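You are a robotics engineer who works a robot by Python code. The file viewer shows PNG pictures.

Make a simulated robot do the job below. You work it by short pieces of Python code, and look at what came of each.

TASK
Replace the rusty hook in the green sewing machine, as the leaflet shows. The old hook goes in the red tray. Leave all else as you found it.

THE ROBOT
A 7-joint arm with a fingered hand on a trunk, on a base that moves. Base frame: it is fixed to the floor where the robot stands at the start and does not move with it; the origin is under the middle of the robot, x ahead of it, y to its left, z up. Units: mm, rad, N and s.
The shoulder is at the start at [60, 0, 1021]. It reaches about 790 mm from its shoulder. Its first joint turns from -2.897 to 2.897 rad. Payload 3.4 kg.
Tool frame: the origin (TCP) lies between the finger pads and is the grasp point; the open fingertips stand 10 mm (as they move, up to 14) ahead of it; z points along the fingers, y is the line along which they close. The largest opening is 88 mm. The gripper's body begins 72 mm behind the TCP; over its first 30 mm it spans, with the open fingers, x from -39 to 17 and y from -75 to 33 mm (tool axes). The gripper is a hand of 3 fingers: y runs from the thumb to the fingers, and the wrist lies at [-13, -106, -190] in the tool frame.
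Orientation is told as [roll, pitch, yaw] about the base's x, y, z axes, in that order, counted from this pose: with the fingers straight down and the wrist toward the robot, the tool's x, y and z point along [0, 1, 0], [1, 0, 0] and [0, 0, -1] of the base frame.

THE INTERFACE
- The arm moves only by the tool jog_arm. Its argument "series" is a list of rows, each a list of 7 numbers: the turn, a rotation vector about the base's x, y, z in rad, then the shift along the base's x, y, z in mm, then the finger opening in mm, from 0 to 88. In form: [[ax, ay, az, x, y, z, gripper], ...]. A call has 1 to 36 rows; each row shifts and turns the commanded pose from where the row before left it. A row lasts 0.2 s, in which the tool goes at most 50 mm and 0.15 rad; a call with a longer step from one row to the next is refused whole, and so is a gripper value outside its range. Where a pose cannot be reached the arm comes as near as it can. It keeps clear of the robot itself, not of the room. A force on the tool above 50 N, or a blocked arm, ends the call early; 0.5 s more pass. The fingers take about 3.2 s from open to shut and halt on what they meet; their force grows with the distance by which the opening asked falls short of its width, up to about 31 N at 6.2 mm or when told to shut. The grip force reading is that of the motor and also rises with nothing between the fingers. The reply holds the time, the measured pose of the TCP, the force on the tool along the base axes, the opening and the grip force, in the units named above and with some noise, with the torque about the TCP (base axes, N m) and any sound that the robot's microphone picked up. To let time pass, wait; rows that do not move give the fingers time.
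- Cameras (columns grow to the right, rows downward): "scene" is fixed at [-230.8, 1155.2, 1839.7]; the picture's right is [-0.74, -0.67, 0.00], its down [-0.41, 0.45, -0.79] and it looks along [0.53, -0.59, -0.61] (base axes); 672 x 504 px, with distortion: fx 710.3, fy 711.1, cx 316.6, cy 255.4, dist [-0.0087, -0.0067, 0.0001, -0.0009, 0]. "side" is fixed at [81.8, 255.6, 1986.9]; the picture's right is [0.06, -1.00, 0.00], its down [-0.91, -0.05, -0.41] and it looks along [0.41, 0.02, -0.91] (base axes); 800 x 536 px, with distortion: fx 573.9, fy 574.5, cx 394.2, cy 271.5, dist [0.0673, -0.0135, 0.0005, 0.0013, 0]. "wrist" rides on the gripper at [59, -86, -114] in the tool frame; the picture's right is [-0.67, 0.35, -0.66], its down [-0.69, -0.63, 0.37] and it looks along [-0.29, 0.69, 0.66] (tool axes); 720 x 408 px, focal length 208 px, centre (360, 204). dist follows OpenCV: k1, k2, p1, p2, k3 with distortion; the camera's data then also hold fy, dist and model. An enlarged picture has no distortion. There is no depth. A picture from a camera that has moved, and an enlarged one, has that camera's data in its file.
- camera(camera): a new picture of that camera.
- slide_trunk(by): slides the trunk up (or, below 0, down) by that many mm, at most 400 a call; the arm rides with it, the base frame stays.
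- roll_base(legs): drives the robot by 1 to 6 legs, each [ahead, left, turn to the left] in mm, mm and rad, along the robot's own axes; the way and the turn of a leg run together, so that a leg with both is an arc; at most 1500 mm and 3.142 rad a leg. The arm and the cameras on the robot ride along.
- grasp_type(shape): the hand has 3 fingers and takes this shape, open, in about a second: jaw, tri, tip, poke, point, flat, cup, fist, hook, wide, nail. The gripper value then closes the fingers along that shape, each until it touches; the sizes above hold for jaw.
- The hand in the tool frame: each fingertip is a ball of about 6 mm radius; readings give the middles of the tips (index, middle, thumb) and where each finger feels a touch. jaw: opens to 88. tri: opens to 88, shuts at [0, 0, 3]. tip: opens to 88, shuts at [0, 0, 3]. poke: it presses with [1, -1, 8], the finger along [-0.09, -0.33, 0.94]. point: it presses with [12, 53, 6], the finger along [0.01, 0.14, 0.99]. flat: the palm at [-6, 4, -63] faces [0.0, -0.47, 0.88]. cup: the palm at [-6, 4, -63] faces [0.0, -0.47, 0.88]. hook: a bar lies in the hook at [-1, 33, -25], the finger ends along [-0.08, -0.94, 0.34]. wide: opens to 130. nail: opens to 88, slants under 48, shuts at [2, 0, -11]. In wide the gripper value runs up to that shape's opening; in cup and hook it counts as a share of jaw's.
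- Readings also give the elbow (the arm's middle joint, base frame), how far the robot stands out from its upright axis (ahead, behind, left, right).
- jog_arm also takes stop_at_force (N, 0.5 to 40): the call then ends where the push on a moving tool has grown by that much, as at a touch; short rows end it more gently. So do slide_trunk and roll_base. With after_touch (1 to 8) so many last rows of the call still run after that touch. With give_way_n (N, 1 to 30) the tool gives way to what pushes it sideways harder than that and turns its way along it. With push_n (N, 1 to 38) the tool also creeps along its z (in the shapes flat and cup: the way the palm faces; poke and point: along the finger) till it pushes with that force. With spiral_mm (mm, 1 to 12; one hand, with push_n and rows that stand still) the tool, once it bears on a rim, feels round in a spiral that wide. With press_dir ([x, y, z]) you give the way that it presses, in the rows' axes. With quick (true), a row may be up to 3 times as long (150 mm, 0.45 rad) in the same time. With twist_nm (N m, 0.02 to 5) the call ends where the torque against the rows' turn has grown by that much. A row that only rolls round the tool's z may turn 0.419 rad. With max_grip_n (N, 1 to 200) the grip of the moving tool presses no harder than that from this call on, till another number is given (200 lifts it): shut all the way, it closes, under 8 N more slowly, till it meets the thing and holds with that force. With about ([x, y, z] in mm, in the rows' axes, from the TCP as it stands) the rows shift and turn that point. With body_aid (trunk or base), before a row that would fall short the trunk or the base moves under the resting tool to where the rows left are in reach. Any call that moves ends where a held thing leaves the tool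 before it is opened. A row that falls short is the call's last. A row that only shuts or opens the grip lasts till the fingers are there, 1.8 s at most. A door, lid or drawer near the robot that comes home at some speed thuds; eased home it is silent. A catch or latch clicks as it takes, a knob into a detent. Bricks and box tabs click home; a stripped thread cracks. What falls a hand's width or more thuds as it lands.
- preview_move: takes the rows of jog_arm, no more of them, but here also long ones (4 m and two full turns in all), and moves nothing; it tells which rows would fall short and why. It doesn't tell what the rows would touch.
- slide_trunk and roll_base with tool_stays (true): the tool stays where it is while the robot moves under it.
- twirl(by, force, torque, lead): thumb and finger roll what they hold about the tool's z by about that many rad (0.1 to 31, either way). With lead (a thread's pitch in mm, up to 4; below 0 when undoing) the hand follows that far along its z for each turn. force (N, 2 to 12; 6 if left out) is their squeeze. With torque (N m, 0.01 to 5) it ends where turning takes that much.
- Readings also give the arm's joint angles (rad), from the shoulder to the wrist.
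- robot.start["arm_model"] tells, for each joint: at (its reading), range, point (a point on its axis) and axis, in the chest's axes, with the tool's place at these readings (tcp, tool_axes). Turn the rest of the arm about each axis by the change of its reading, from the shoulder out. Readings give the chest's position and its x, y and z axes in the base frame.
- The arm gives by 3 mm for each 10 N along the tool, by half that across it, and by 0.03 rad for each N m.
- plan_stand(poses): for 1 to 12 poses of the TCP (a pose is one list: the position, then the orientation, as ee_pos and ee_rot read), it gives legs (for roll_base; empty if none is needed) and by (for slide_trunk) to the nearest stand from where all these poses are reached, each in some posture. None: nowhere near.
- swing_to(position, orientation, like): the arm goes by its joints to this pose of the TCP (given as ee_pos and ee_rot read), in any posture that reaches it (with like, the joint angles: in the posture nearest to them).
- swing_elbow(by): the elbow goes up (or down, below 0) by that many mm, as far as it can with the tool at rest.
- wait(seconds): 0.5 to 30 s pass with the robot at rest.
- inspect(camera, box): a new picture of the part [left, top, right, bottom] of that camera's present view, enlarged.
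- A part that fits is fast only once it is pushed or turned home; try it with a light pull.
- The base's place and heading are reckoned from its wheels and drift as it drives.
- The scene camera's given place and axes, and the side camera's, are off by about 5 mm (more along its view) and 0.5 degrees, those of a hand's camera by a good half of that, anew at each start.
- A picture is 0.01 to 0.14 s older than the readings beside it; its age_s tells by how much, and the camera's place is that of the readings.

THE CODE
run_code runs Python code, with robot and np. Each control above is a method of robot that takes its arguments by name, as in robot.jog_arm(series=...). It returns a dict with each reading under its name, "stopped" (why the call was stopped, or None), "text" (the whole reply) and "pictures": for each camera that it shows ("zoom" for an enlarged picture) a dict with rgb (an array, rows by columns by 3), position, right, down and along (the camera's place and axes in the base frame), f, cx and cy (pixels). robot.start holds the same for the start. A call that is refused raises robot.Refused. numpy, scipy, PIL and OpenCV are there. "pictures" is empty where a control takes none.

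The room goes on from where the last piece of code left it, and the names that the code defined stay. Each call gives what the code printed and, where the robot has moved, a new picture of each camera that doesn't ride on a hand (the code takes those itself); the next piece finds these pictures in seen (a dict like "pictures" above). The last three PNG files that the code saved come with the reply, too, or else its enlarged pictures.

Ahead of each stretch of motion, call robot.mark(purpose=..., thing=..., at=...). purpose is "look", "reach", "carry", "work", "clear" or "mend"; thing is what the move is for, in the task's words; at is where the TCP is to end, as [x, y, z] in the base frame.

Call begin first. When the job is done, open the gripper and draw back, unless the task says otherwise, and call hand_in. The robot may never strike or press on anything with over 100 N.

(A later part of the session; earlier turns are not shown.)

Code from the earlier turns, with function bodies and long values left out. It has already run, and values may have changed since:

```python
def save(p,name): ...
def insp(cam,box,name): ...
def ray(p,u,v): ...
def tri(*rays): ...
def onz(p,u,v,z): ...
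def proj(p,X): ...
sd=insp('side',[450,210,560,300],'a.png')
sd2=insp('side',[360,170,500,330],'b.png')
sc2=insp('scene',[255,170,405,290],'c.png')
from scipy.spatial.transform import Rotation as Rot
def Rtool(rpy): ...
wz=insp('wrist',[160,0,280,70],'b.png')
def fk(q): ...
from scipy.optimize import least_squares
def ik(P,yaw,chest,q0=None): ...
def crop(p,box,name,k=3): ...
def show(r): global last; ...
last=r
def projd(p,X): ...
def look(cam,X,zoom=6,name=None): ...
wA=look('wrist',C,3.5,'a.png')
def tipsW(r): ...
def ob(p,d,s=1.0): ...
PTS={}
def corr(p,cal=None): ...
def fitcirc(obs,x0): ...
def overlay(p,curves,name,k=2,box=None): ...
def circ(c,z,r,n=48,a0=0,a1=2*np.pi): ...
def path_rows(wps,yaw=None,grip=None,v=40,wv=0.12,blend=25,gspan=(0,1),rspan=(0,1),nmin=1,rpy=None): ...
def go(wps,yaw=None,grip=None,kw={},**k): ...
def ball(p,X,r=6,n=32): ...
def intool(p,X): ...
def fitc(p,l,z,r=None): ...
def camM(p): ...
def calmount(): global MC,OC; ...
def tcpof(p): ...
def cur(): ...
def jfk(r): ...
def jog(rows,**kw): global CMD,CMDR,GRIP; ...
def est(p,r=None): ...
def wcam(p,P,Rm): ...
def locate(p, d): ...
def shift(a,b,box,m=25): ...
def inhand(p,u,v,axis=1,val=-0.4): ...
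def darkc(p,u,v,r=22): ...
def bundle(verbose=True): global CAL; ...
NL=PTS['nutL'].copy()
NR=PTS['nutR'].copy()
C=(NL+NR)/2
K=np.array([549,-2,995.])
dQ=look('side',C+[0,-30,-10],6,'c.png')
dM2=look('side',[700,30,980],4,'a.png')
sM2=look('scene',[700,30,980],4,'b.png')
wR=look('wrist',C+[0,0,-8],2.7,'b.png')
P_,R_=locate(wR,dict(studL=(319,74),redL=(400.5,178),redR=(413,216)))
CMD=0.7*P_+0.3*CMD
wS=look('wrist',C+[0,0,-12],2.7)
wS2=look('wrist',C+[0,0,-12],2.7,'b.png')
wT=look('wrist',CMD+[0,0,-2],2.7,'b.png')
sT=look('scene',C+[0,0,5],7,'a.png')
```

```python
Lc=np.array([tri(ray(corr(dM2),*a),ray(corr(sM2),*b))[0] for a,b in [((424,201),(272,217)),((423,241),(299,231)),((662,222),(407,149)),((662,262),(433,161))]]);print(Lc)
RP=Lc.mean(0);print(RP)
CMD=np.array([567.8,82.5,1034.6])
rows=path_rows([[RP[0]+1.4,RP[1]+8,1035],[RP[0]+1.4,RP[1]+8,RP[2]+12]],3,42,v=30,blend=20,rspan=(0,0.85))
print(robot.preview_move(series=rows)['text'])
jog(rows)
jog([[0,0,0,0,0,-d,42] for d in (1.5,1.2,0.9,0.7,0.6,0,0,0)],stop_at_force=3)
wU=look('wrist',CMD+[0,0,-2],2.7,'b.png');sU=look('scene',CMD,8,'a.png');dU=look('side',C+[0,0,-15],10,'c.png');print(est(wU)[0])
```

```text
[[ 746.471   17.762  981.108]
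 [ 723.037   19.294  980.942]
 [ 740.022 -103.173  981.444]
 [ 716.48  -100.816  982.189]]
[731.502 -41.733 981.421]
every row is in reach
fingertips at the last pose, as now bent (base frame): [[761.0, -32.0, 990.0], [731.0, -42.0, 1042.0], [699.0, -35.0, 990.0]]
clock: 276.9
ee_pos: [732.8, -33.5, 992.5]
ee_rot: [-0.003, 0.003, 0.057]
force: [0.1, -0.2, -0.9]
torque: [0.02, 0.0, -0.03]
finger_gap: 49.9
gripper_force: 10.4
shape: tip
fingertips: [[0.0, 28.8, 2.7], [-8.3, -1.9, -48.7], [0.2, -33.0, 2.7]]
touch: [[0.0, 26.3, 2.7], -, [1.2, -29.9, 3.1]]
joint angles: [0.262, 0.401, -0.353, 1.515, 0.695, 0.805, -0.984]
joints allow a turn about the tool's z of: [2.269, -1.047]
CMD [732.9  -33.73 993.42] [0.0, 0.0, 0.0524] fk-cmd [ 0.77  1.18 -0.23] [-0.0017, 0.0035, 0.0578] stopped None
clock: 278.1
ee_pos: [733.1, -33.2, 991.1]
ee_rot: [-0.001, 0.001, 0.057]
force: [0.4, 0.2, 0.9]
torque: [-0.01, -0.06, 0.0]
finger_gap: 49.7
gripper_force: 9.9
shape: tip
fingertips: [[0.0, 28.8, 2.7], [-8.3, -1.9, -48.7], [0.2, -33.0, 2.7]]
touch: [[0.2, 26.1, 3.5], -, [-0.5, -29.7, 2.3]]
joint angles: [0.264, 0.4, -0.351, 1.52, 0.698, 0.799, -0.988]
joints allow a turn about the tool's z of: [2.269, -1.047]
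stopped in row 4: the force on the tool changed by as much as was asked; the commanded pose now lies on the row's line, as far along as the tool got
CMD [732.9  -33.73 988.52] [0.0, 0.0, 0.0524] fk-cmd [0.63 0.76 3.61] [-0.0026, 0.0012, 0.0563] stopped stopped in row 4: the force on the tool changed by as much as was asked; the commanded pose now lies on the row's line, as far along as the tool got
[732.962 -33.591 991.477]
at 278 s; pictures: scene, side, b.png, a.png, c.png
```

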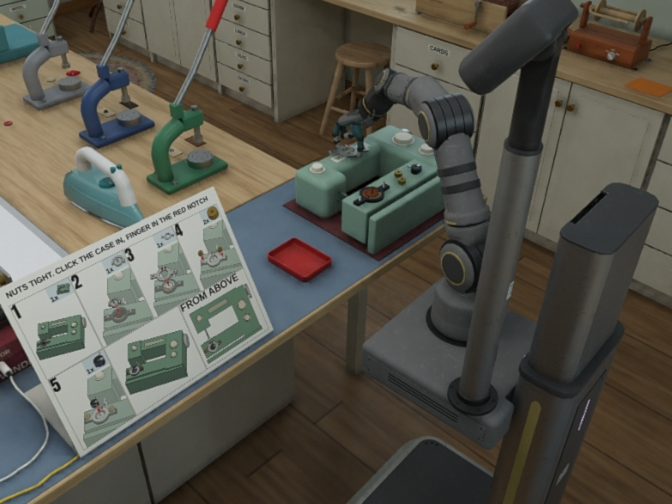

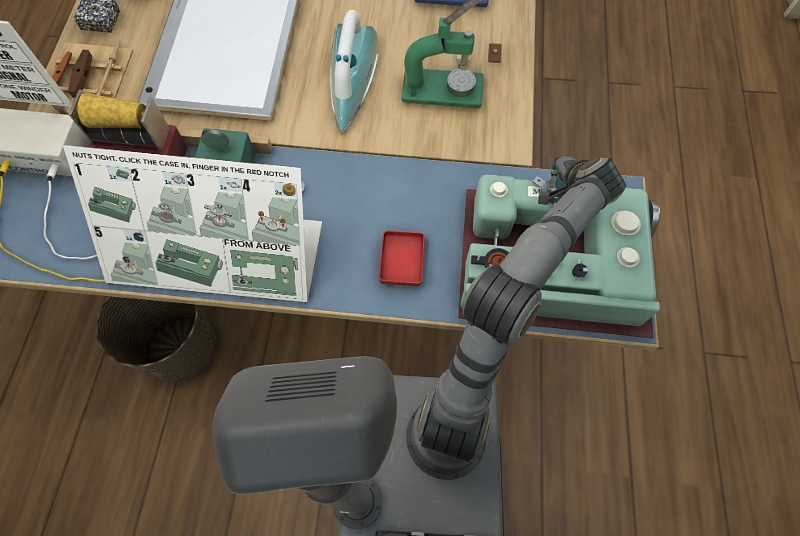

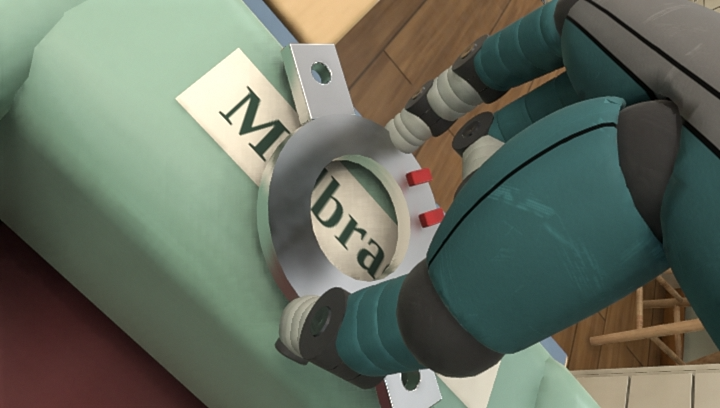

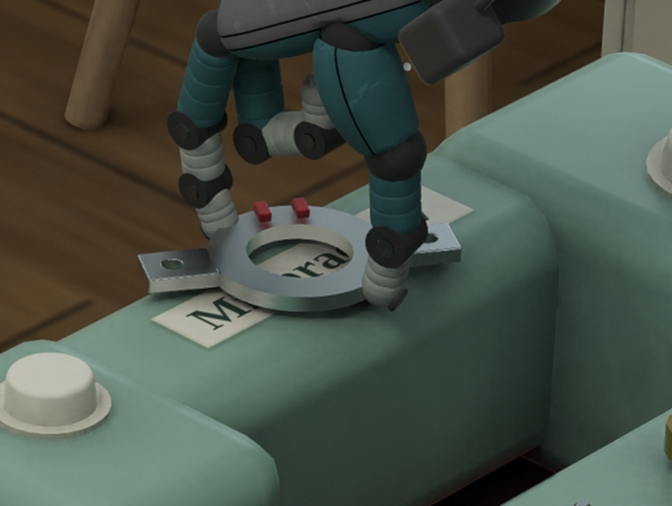

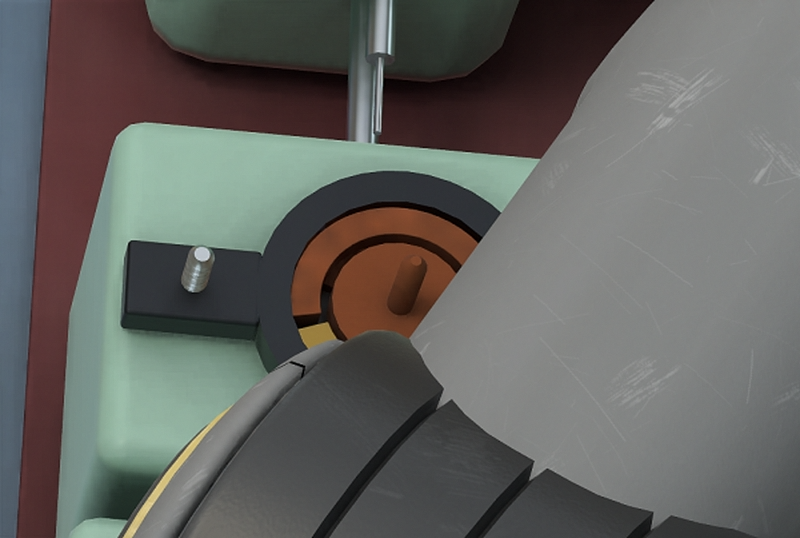

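```python
for n,a,b in [('holeL',(320.5,72.5),(172.5,263.5)),('holeR',(411,380),(428,238)),('redL',(421,175),(262,208)),('redR',(433,216),(302,205)),('lab0',(239,48),(151,320)),('lab1',(175,98),(209,348))]:
    print(n,tri(ray(corr(wU),*a),ray(corr(sU),*b)))
for n,a,b in [('holeL',(317,70),(219,255)),('holeR',(403,379),(396,163)),('redL',(415,175),(242,180)),('redR',(427,216),(268,166))]:
    print(n,tri(ray(corr(wT),*a),ray(corr(sT),*b)))
sH0=look('scene',C+[0,0,-15],12,'a.png')
crop(sU,(120,180,480,360),'b.png',3)
```

```text
holeL (array([754.117,  -0.799, 989.609]), [0.441736492899051, 0.44173649289889594])
holeR (array([705.735, -64.189, 990.999]), [0.25133572813031035, 0.2513357281303466])
redL (array([752.664, -41.102, 992.817]), [0.5200544367809723, 0.5200544367809633])
redR (array([743.908, -49.503, 993.96 ]), [0.24980934612820604, 0.24980934612826536])
lab0 (array([746.05 ,  18.339, 981.435]), [0.21177303112612916, 0.21177303112604906])
lab1 (array([721.707,  19.817, 981.992]), [0.14274249480609214, 0.14274249480583476])
holeL (array([ 569.107,  122.547, 1031.914]), [0.014303723963119665, 0.014303723962974552])
holeR (array([ 562.351,   42.049, 1031.746]), [0.2553623822924398, 0.25536238229242525])
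redL (array([ 588.967,   86.892, 1034.595]), [0.2138661017370533, 0.21386610173707213])
redR (array([ 587.927,   75.028, 1034.648]), [0.42899063342856997, 0.4289906334284418])
at 278 s; pictures: a.png, b.png
```

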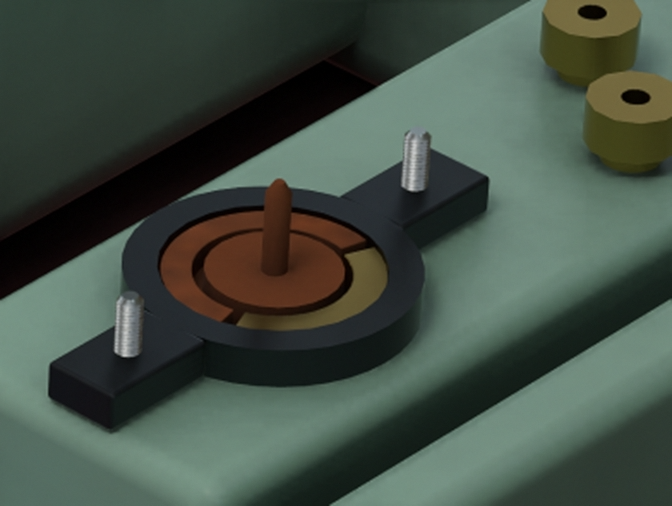

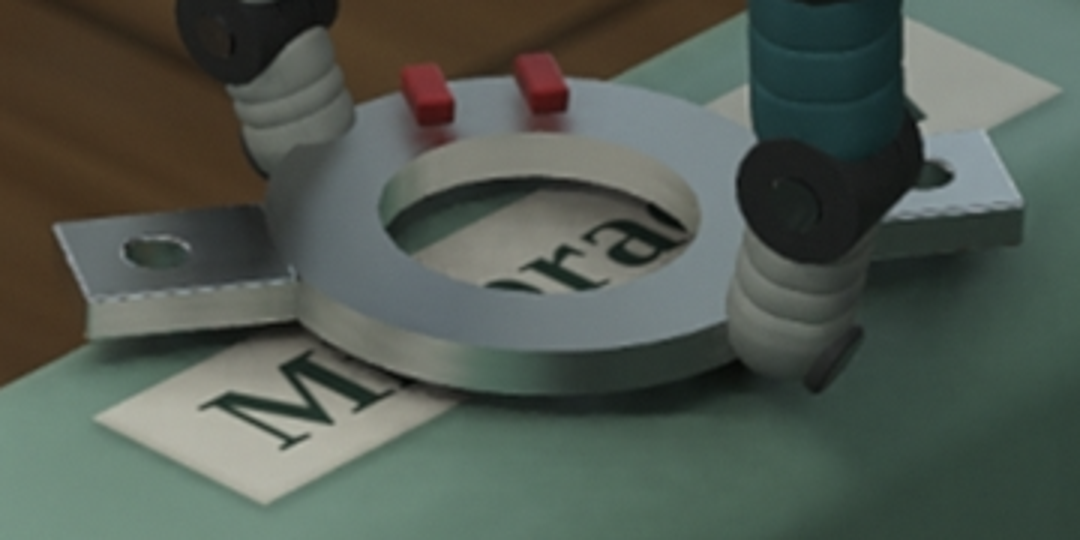

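```python
print(onz(corr(dM2),424,180,981.5),onz(corr(dM2),424,357,885),onz(corr(dM2),424,357,895))
CMD=np.array([733.0,-33.6,991.6])
jog([[0,0,0,-3,0,0.6,42],[0,0,0,-4,0,-0.4,42],[0,0,0,-1,0,-1,42],[0,0,0,0,0,-0.9,42],[0,0,0,0,0,-0.7,42],[0,0,0,0,0,-0.6,42]]+[[0,0,0,0,0,0,42]]*3,stop_at_force=7)
wU=look('wrist',CMD+[0,0,-2],2.7,'b.png');sU2=look('scene',[732.9,-33.73,988.52],8,'a.png');print(est(wU)[0])
```

```text
[759.26   17.415 981.5  ] [709.711  -0.962 885.   ] [704.026   1.362 895.   ]
clock: 280.1
ee_pos: [724.8, -33.7, 991.7]
ee_rot: [-0.002, -0.004, 0.057]
force: [-0.4, 0.2, 5.1]
mean force: [-0.07, 0.35, 4.82]
torque: [0.02, -0.17, 0.03]
finger_gap: 49.7
gripper_force: 10.1
shape: tip
fingertips: [[0.0, 28.8, 2.7], [-8.3, -1.9, -48.7], [0.2, -33.0, 2.7]]
touch: [[1.3, 28.9, 5.7], -, [-0.2, -29.0, 2.9]]
joint angles: [0.271, 0.375, -0.349, 1.557, 0.707, 0.789, -1.011]
joints allow a turn about the tool's z of: [2.269, -1.222]
CMD [725.  -33.6 988.6] [0.0, 0.0, 0.0524] fk-cmd [1.17 0.41 3.56] [-0.0019, -0.0046, 0.0567] stopped None
[725.597 -33.473 991.345]
at 280 s; pictures: scene, side, b.png, a.png
```

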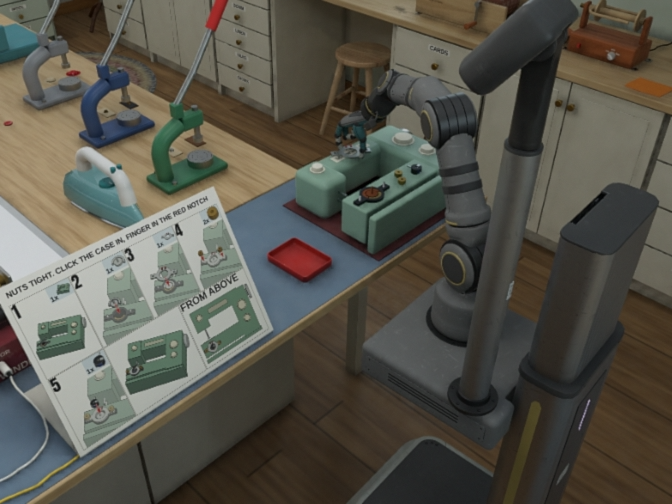

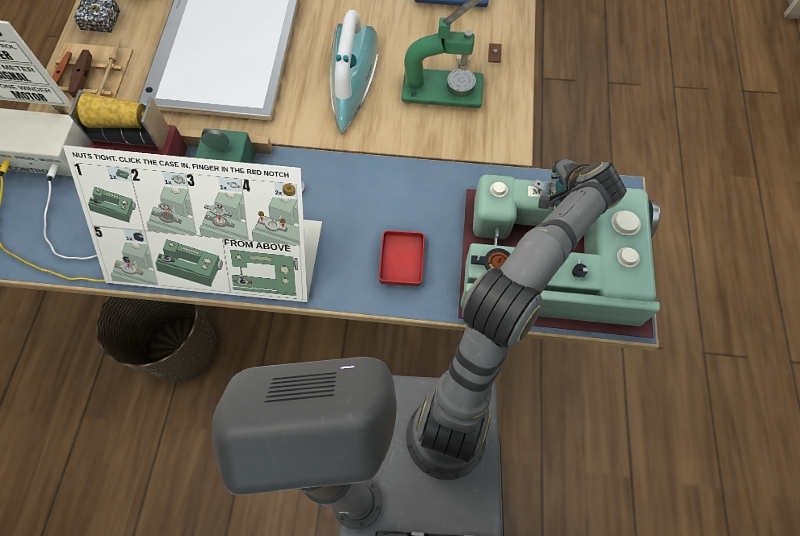

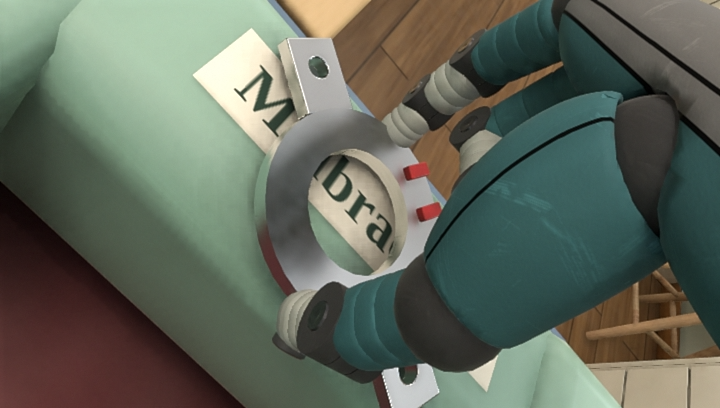

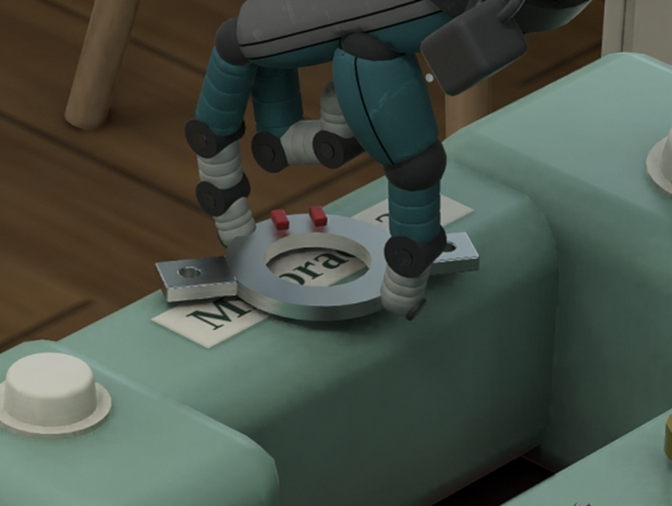

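```python
th=np.arctan2(-(NL[0]-NR[0]),NL[1]-NR[1]);EM=Rot.from_rotvec([0,0,th]).as_matrix();OM=np.array([C[0],C[1],0]);print(np.degrees(th))
sil=[(dM2,[(228,172),(215,280),(204,370),(260,155),(350,162),(240,407),(330,414),(362,365),(377,300)]),
(sM2,[(136,290),(135,380),(165,246),(190,234),(170,418),(230,452),(290,440),(335,310),(335,350),(290,258),(320,277)]),
(sc2,[(191,30),(191,130),(250,176),(350,187),(402,50)]),(wA,[(470,65),(452,125),(500,195),(570,241),(610,225)]),(wz,[(520,28),(620,35),(480,70),(455,125)]),(sd,[(210,110),(214,20),(280,168),(390,174),(450,95),(468,20)])]
rays=[]
for p,l in sil:
    for u,v in l:
        o,d=ray(corr(p),u,v);rays.append((EM.T@(o-OM),EM.T@d))
def res(x):
    lo,hi=x[[0,2,4]]+x[6],x[[1,3,5]]-x[6];out=[]
    for o,d in rays:
        t=((lo+hi)/2-o)@d+np.linspace(-100,100,801);X=o+np.outer(t,d)
        out.append(np.linalg.norm(X-np.clip(X,lo,hi),axis=1).min()-x[6])
    return np.array(out)
s=least_squares(res,[100,205,-35,40,882,985,14],loss='soft_l1');print(s.x,s.fun.round(1))
HEAD=s.x;print('knob',EM.T@(np.array([731.7,79.5,994])-OM),'label',EM.T@(RP-OM))
```

```text
-2.99540484483547
[100.283 208.609 -34.855  45.141 880.867 984.418  16.858] [ 0.4 -4.4 -1.3 -0.7 -0.1 -0.5  0.2  0.5 -0.1 -1.3  0.2  0.9  0.6  1.   0.9  0.3 -0.3  0.5  0.2 -1.7 -0.4  0.6 -0.1 -2.2 -0.7  1.5 -1.1  0.8 -0.9
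  0.9 -0.3  0.2  1.2  3.3 -0.6 -0.1  0.3 -0.9  0.7 -0.3]
knob [164.855   5.503 994.   ] label [ 170.993 -115.575  981.421]
at 280 s; pictures: none, as the robot has not moved
```

```python
dTr=look('side',[612,272,893],7,'a.png');sTr=look('scene',[612,272,890],8,'b.png')
print([tri(ray(corr(sd2),*a),ray(corr(sc2),*b)) for a,b in [((246,206),(72,352)),((379,213),(184,286)),((371,378),(343,372)),((232,370),(231,450))]])
```

```text
[(array([668.484, 311.857, 900.003]), [0.2511991973462859, 0.25119919734641427]), (array([670.185, 226.439, 895.603]), [0.13678895238580754, 0.13678895238577343]), (array([554.937, 227.674, 897.649]), [0.9025559661881247, 0.902555966187779]), (array([554.819, 313.297, 897.956]), [0.410231622848168, 0.41023162284828557])]
at 280 s; pictures: a.png, b.png
```

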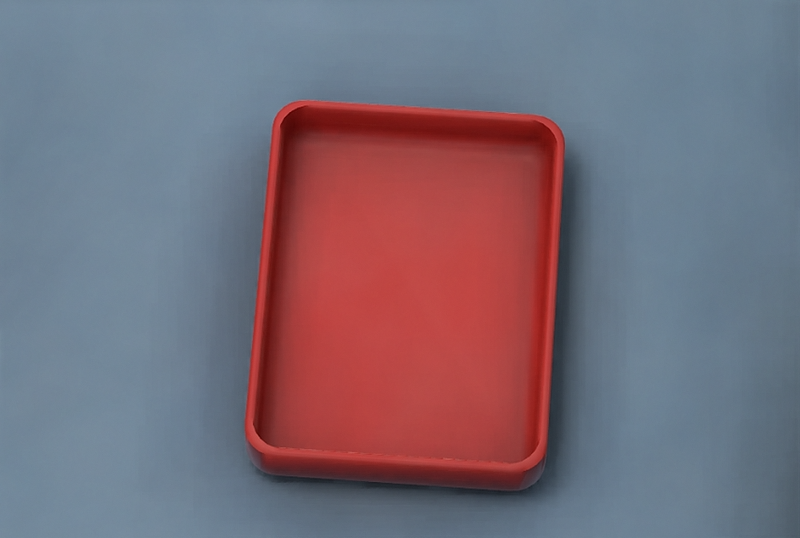

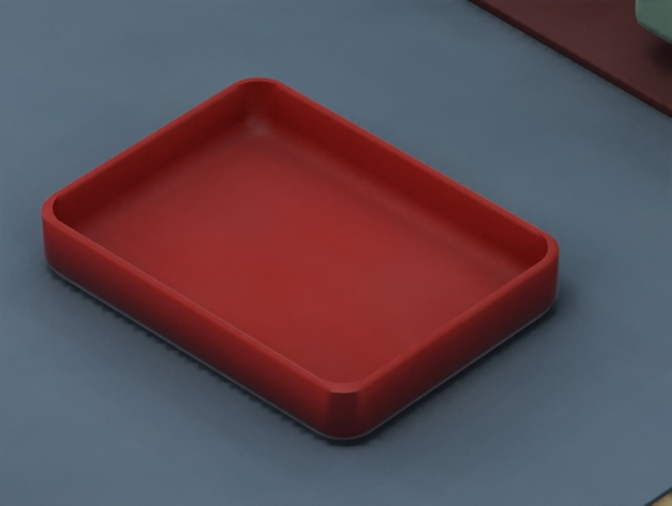

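```python
for z in (896.5,898):
    print(z,'side L',[onz(corr(dTr),u,v,z)[1].round(1) for u,v in [(271,150),(248,400)]],'R',[onz(corr(dTr),u,v,z)[1].round(1) for u,v in [(563.5,170),(549,420),(554,170),(540.5,420)]],'far',onz(corr(dTr),420,106.5,z)[0].round(1),'near',onz(corr(dTr),400,455,z)[0].round(1),
      'scene R',onz(corr(sTr),420,161,z)[1].round(1),'far',onz(corr(sTr),150,137,z)[0].round(1),'Lin',onz(corr(sTr),190,297,z)[1].round(1))
print('ring ends',[onz(corr(dQ),u,v,996.5) for u,v in [(152,248),(150,293),(461,277),(461,321)]])
def rect(x0,x1,y0,y1,z,n=25):
    t=np.linspace(0,1,n);return np.array([[x0+(x1-x0)*a,y,z] for a in t for y in (y0,y1)]+[[x,y0+(y1-y0)*a,z] for a in t for x in (x0,x1)])
cv_=[rect(551,673,224.5,315,897.5),rect(554,670,227.5,312,897.5)]
overlay(dTr,cv_,'a.png',2,(220,80,600,500));overlay(sTr,cv_,'b.png',2,(20,60,580,450))
```

```text
896.5 side L [np.float64(314.5), np.float64(315.9)] R [np.float64(224.4), np.float64(225.7), np.float64(227.3), np.float64(228.3)] far 672.9 near 555.2 scene R 224.4 far 672.5 Lin 310.9
898 side L [np.float64(314.4), np.float64(315.8)] R [np.float64(224.4), np.float64(225.8), np.float64(227.3), np.float64(228.3)] far 672.1 near 554.6 scene R 225.8 far 671.0 Lin 312.2
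ring ends [array([576.575, 131.081, 996.5  ]), array([560.652, 131.718, 996.5  ]), array([571.862,  33.203, 996.5  ]), array([556.412,  33.773, 996.5  ])]
at 280 s; pictures: a.png, b.png
```

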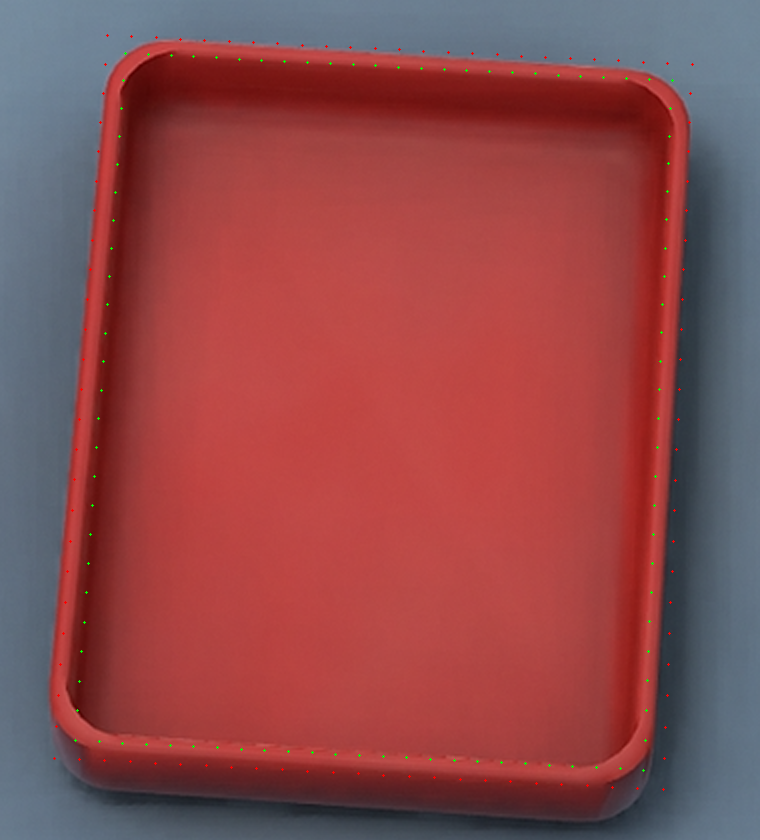

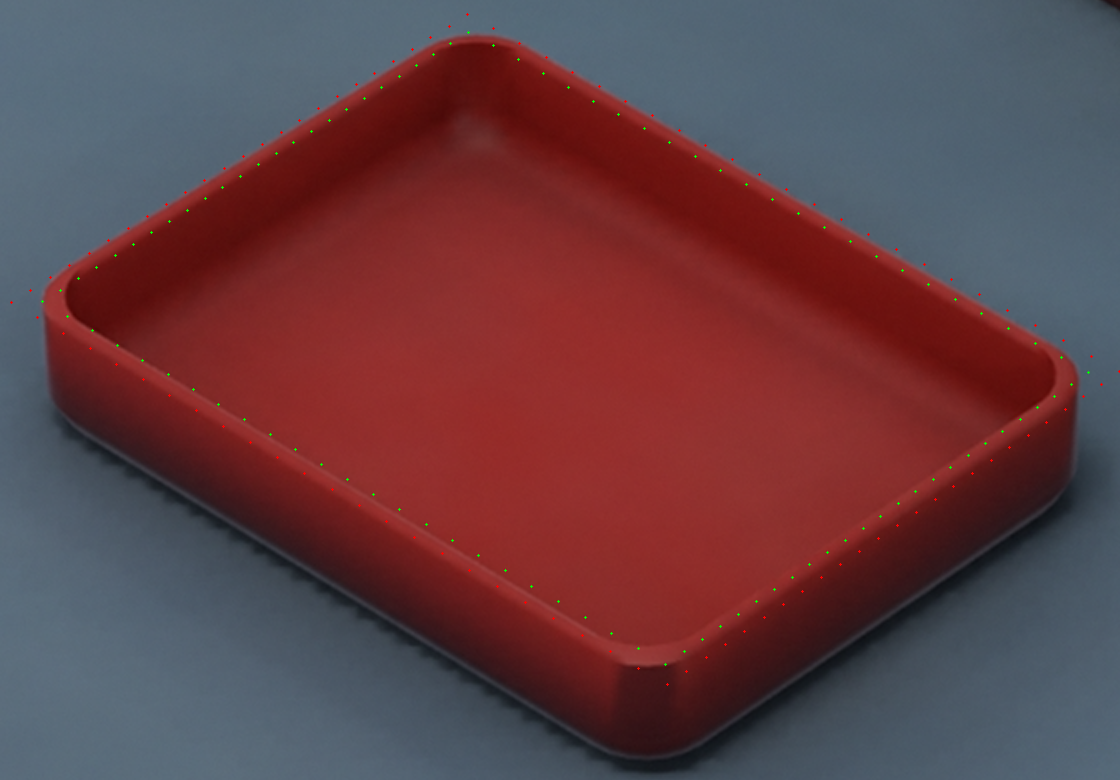

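```python
CMD=np.array([725.3,-33.6,989.2])
robot.mark(purpose='mend',thing='ring over the hook',at=[660,270.8,904.5])
rows=path_rows([[725.3,-33.6,1032],[672,200,1030],[660,270.8,965],[660,270.8,911]],41.1,42,v=36,blend=30,rspan=(0.08,0.8))
print(robot.preview_move(series=rows)['text'])
jog(rows)
K=np.array([657,270,900.])
wV=look('wrist',CMD+[0,0,-2],2.7,'b.png');sV=look('scene',K,8,'a.png');dV=look('side',K,8,'c.png');print(est(wV)[0])
dH0=look('side',C+[0,0,-15],12)
```

```text
every row is in reach
fingertips at the last pose, as now bent (base frame): [[681.0, 290.0, 908.0], [663.0, 263.0, 960.0], [634.0, 249.0, 907.0]]
clock: 283.8
ee_pos: [659.5, 271.6, 911.8]
ee_rot: [0.002, 0.003, 0.719]
force: [0.3, -0.1, -1.0]
torque: [0.05, -0.02, -0.01]
finger_gap: 49.7
gripper_force: 10.2
shape: tip
fingertips: [[0.0, 28.8, 2.7], [-8.3, -1.9, -48.7], [0.2, -33.0, 2.7]]
touch: [[-1.0, 26.5, 3.0], -, [0.1, -29.3, 2.6]]
joint angles: [-0.077, 0.155, -0.019, 2.107, 0.867, 0.504, -1.349]
joints allow a turn about the tool's z of: [0.175, -2.967]
CMD [660.  270.8 911. ] [0.0, 0.0, 0.7173] fk-cmd [ 0.36 -0.11  0.99] [0.0014, 0.0029, 0.719] stopped None
[659.799 270.882 911.76 ]
at 284 s; pictures: scene, side, b.png, a.png, c.png
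```

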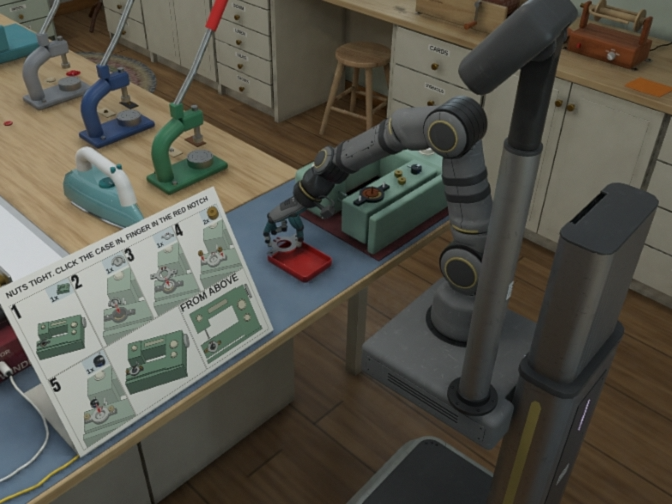

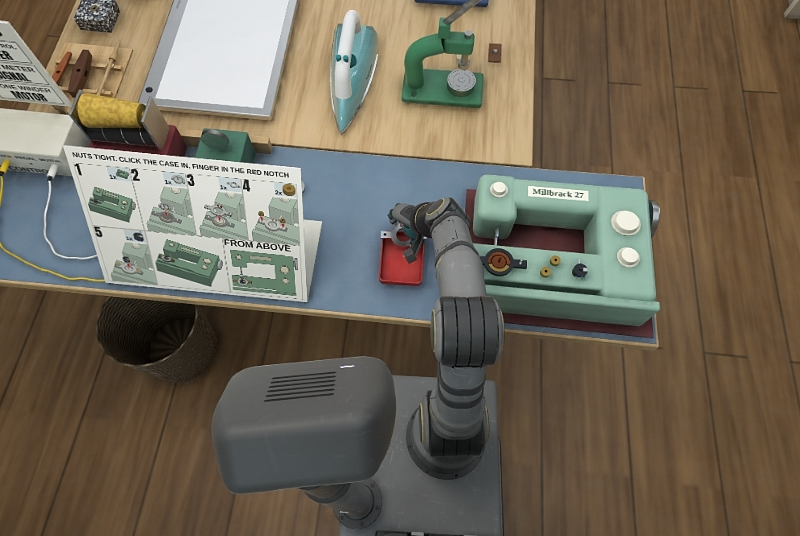

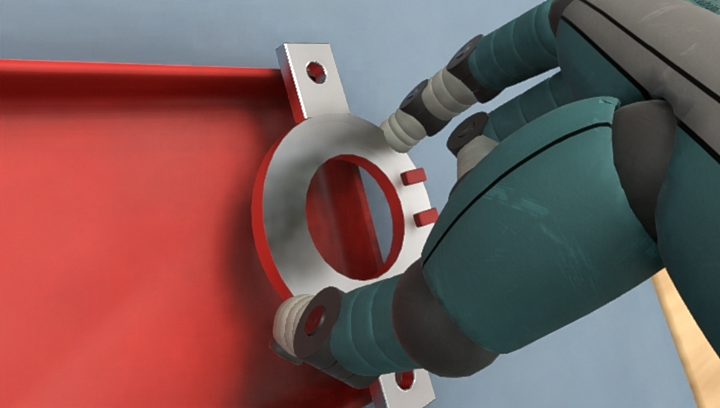

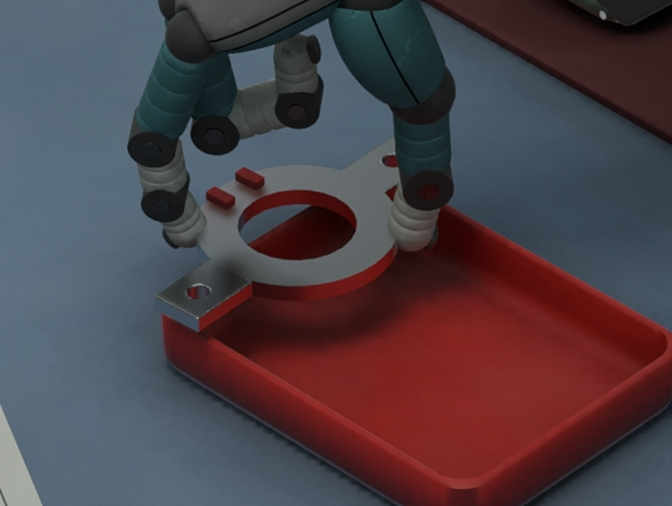

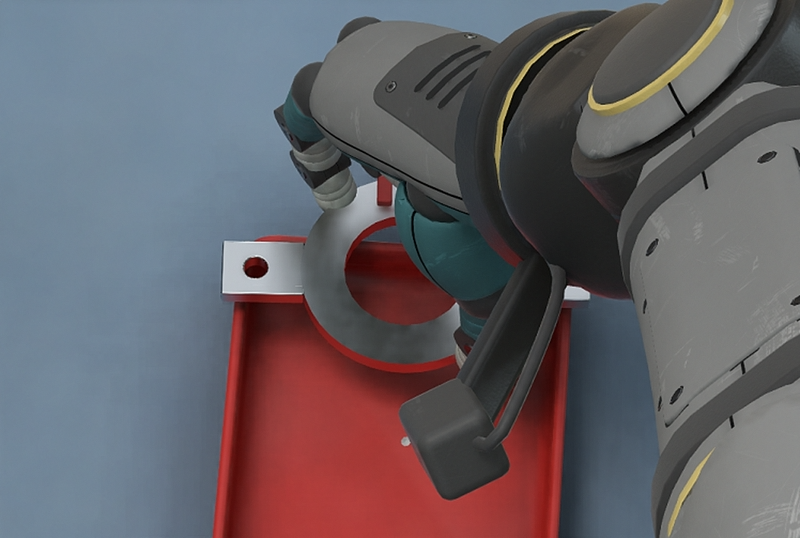

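```python
hL=tri(ray(corr(wV),316.5,71.5),ray(corr(sV),198,291.5),ray(corr(dV),256,267));hR=tri(ray(corr(wV),405.5,379),ray(corr(sV),393,160));print(hL,hR)
jog([[0,0,0,0,-0.3,-2.5,42],[0,0,0,0,-0.3,-2,42],[0,0,0,0,0,-1.3,42],[0,0,0,0,0,-0.8,42],[0,0,0,0,0,-0.6,42]]+[[0,0,0,0,0,0,42]]*3,stop_at_force=6)
wV2=look('wrist',CMD+[0,0,-2],2.7,'b.png');sV2=look('scene',K,8,'a.png');print(est(wV2)[0]);save(dH0,'c.png')
```

```text
(array([656.794, 309.966, 908.947]), [0.8158049736705956, 0.48515929293966764, 0.8872567963171566]) (array([660.341, 229.599, 907.707]), [0.196684118194273, 0.1966841181943133])
clock: 285.5
ee_pos: [660.4, 270.4, 905.9]
ee_rot: [0.0, 0.002, 0.719]
force: [-0.6, 0.8, 4.8]
mean force: [-0.52, -0.32, 4.65]
torque: [0.0, 0.04, -0.03]
finger_gap: 49.7
gripper_force: 10.2
shape: tip
fingertips: [[0.0, 28.8, 2.7], [-8.3, -1.9, -48.7], [0.2, -33.0, 2.7]]
touch: [[-0.2, 26.2, 2.7], -, [0.9, -28.7, 2.2]]
joint angles: [-0.072, 0.171, -0.014, 2.11, 0.892, 0.492, -1.377]
joints allow a turn about the tool's z of: [0.175, -2.967]
CMD [660.  270.2 903.8] [0.0, 0.0, 0.7173] fk-cmd [0.48 0.39 2.24] [0.0021, 0.0031, 0.7181] stopped None
[659.901 269.965 905.758]
at 286 s; pictures: scene, side, b.png, a.png, c.png
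```

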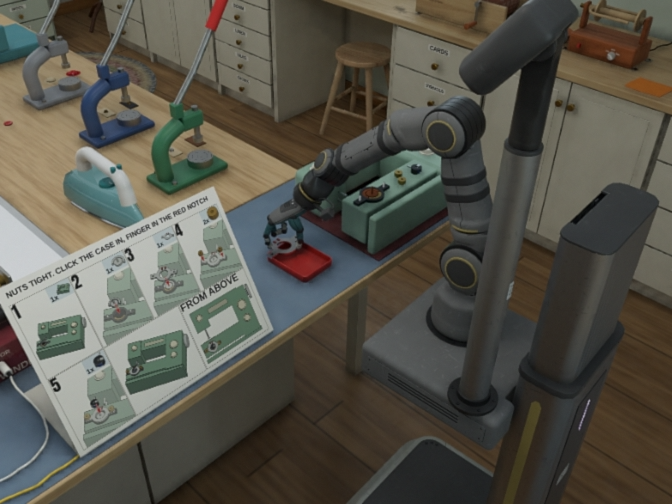

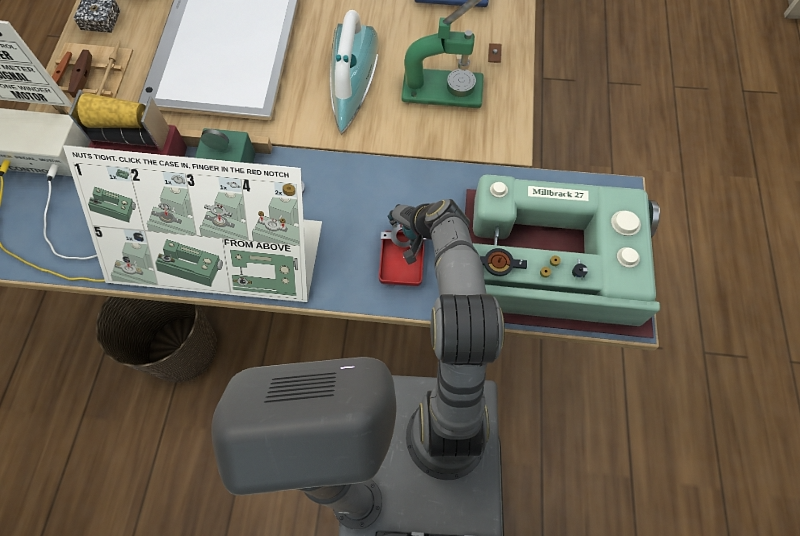

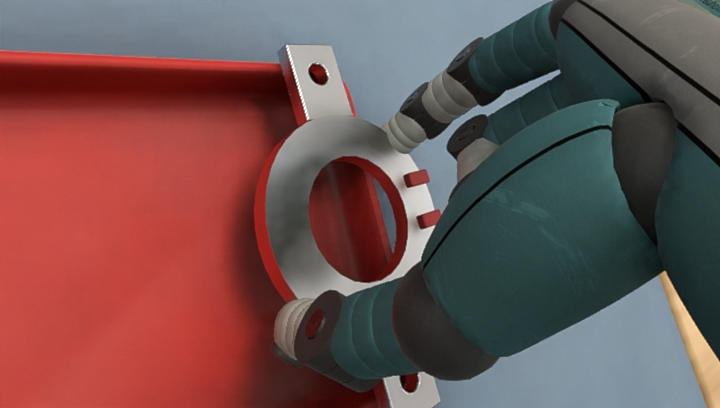

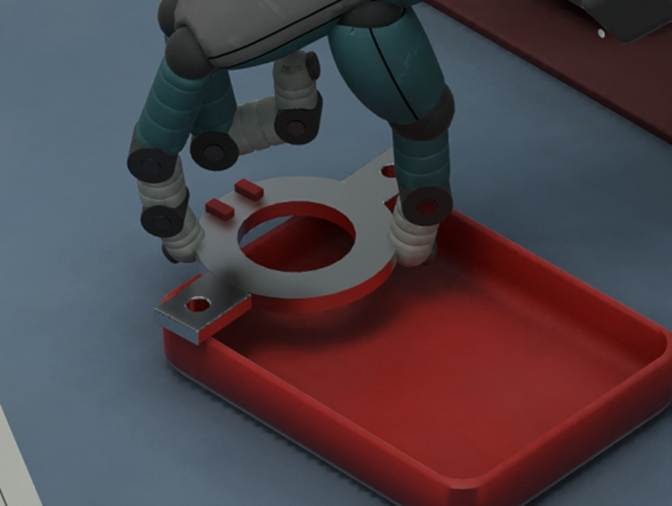

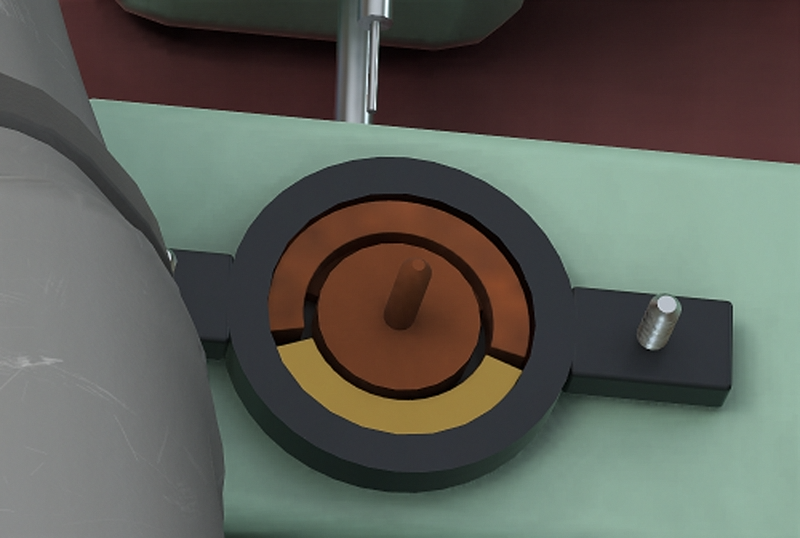

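```python
robot.mark(purpose='clear',thing='ring over the hook',at=[660,270,960])
jog([[0,0,0,0,0,1.0,42],[0,0,0,0,0,0,64],[0,0,0,0,0,0,64]])
wV3=look('wrist',CMD+[0,0,-2],2.7,'a.png');RING_PARK=est(wV3);print(RING_PARK[0])
hC=look('wrist',[783,523,892],6,'b.png')
print('race in',fitcirc([(dH0,[(268,310),(400,194),(535,318),(405,435)]),(sH0,[(160,268),(273,205),(387,268),(273,330)])],[567,82,991,21]))
print('race out',fitcirc([(dH0,[(400,157),(400,472),(250,232),(550,232)]),(sH0,[(122,268),(425,270),(273,350),(240,189)])],[567,82,991,27]))
print('disc',fitcirc([(dH0,[(318,316),(400,243),(481,318),(400,389)]),(sH0,[(204,268),(345,268),(274,308)])],[567,82,990,13]))
for n,a,b in [('hookLout',(272,331),(224,322)),('hookLin',(304,327),(236,308)),('hookRout',(524,358),(367,242)),('hookRin',(491,346),(341,249)),('drvLout',(277,347),(237,326)),('drvLin',(313,337),(247,312)),('drvRout',(521,371),(375,247)),('drvRin',(486,355),(347,254)),('post',(418,263),(280,181)),('studR',(666,303),(418,133))]:
    X,e=tri(ray(corr(dH0),*a),ray(corr(sH0),*b));d=X-C;print(n,X,round(e[0],2),np.hypot(*d[:2]).round(1),np.degrees(np.arctan2(d[1],d[0])).round(1))
```

```text
clock: 287.3
ee_pos: [660.6, 269.1, 903.6]
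ee_rot: [0.002, 0.003, 0.721]
force: [0.0, 0.6, 0.4]
mean force: [-0.17, -0.14, 0.02]
torque: [0.0, 0.02, 0.0]
finger_gap: 64.4
gripper_force: 0.1
shape: tip
fingertips: [[0.0, 37.8, 2.8], [-7.2, -2.6, -39.5], [0.1, -39.1, 3.2]]
joint angles: [-0.07, 0.171, -0.012, 2.112, 0.897, 0.49, -1.384]
joints allow a turn about the tool's z of: [0.175, -2.967]
CMD [660.  270.2 904.8] [0.0, 0.0, 0.7173] fk-cmd [0.74 0.48 0.65] [0.001, 0.0022, 0.7193] stopped None
[660.192 269.441 904.233]
race in (array([566.59,  82.42, 991.46,  21.36]), np.float64(0.48))
race out (array([567.24,  81.45, 990.48,  28.07]), np.float64(0.35))
disc (array([566.24,  82.64, 991.12,  13.07]), np.float64(0.07))
hookLout [562.044 103.11  991.337] 0.14 21.0 103.0
hookLin [563.16   98.017 991.393] 0.01 15.8 103.2
hookRout [560.16   62.677 990.413] 0.04 21.0 -108.4
hookRin [562.056  67.958 990.488] 0.13 15.4 -107.9
drvLout [559.451 102.35  991.166] 0.02 21.0 110.4
drvLin [561.882  96.407 990.352] 0.09 14.6 109.6
drvRout [557.784  63.262 990.586] 0.08 21.3 -114.9
drvRin [560.167  68.789 990.674] 0.02 15.3 -115.6
post [ 566.154   82.89  1010.572] 0.02 0.7 156.7
studR [ 565.082   42.243 1002.837] 0.06 40.4 -92.4
at 287 s; pictures: scene, side, a.png, b.png
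```

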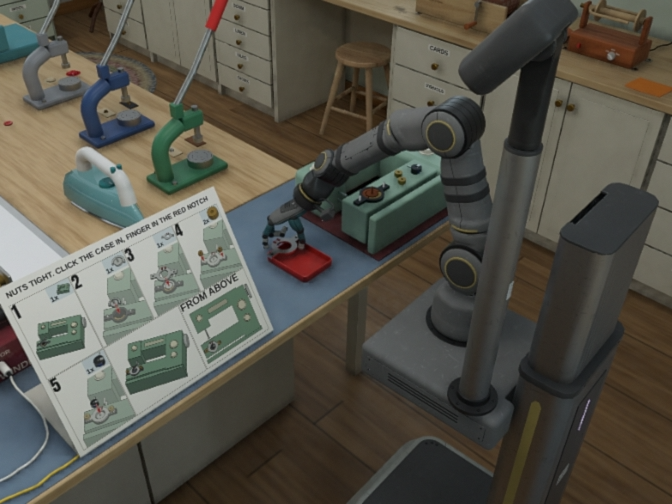

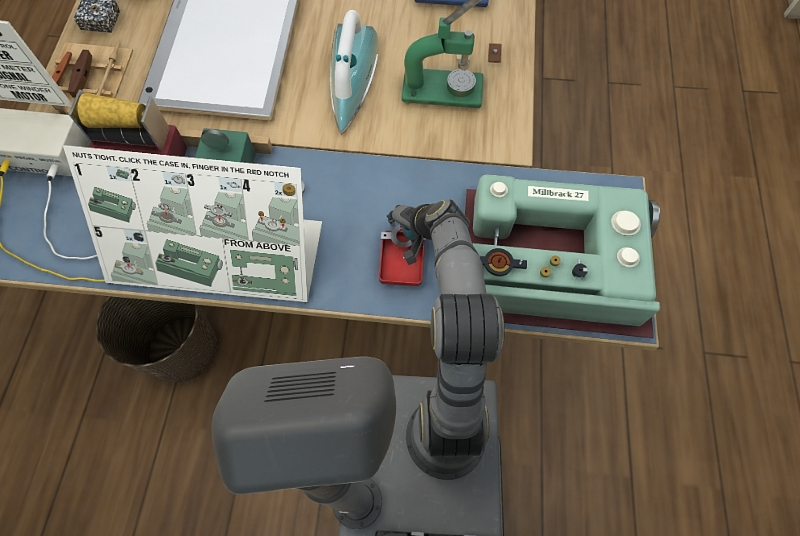

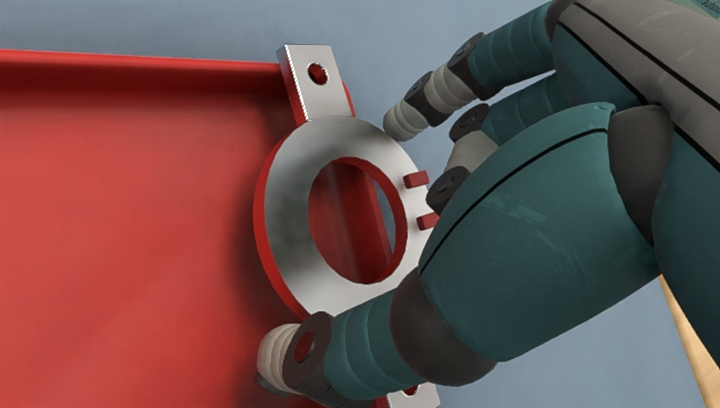

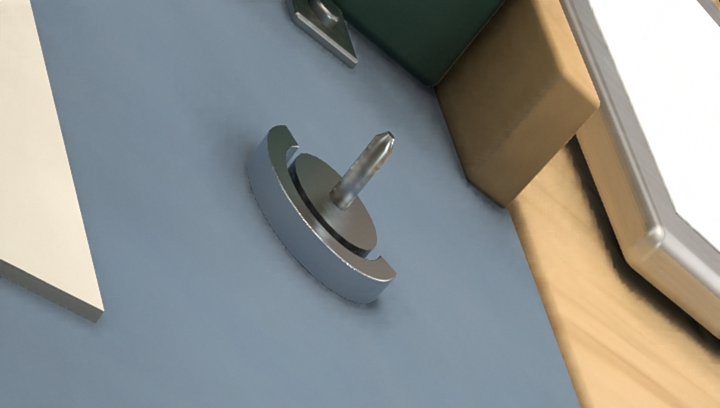

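```python
HP=np.array([566.3,82.7])
robot.mark(purpose='reach',thing='rusty hook',at=[566.3,82.7,1005])
CMD=np.array([660.1,269.8,904.6])
go([[660,270,985],[625,200,1040],[HP[0],HP[1]+0.4,1040],[HP[0],HP[1]+0.4,1023]],55,18,v=36,blend=30,gspan=(0.2,0.9))
wW=look('wrist',C+[0,0,-5],3,'b.png');sW=look('scene',C+[0,0,-8],8,'a.png');dW=look('side',C,8,'c.png');print(est(wW)[0])
PTS['post']=np.array([566.3,82.8,1010.3])
print({n:proj(corr(wW),PTS[n]) for n in ('studL','post','studR')})
```

```text
clock: 290.2
ee_pos: [565.5, 82.9, 1022.8]
ee_rot: [-0.004, 0.0, 0.961]
force: [-0.2, 0.2, 0.1]
torque: [-0.03, 0.0, -0.01]
finger_gap: 19.4
gripper_force: 0.0
shape: tip
fingertips: [[0.4, 13.6, 3.3], [-7.6, -2.6, -38.6], [0.4, -16.3, 1.2]]
joint angles: [0.187, -0.094, -0.403, 1.997, 0.642, 1.274, -1.751]
joints allow a turn about the tool's z of: [4.538, -1.745]
CMD [ 566.3   83.1 1023. ] [0.0, 0.0, 0.9599] fk-cmd [-0.39  0.51  0.17] [-0.0038, -0.001, 0.9601] stopped None
[ 565.547   82.739 1022.394]
{'studL': array([354.36 ,  70.456]), 'post': array([373.28 , 205.804]), 'studR': array([359.397, 391.736])}
at 290 s; pictures: scene, side, b.png, a.png, c.png
```

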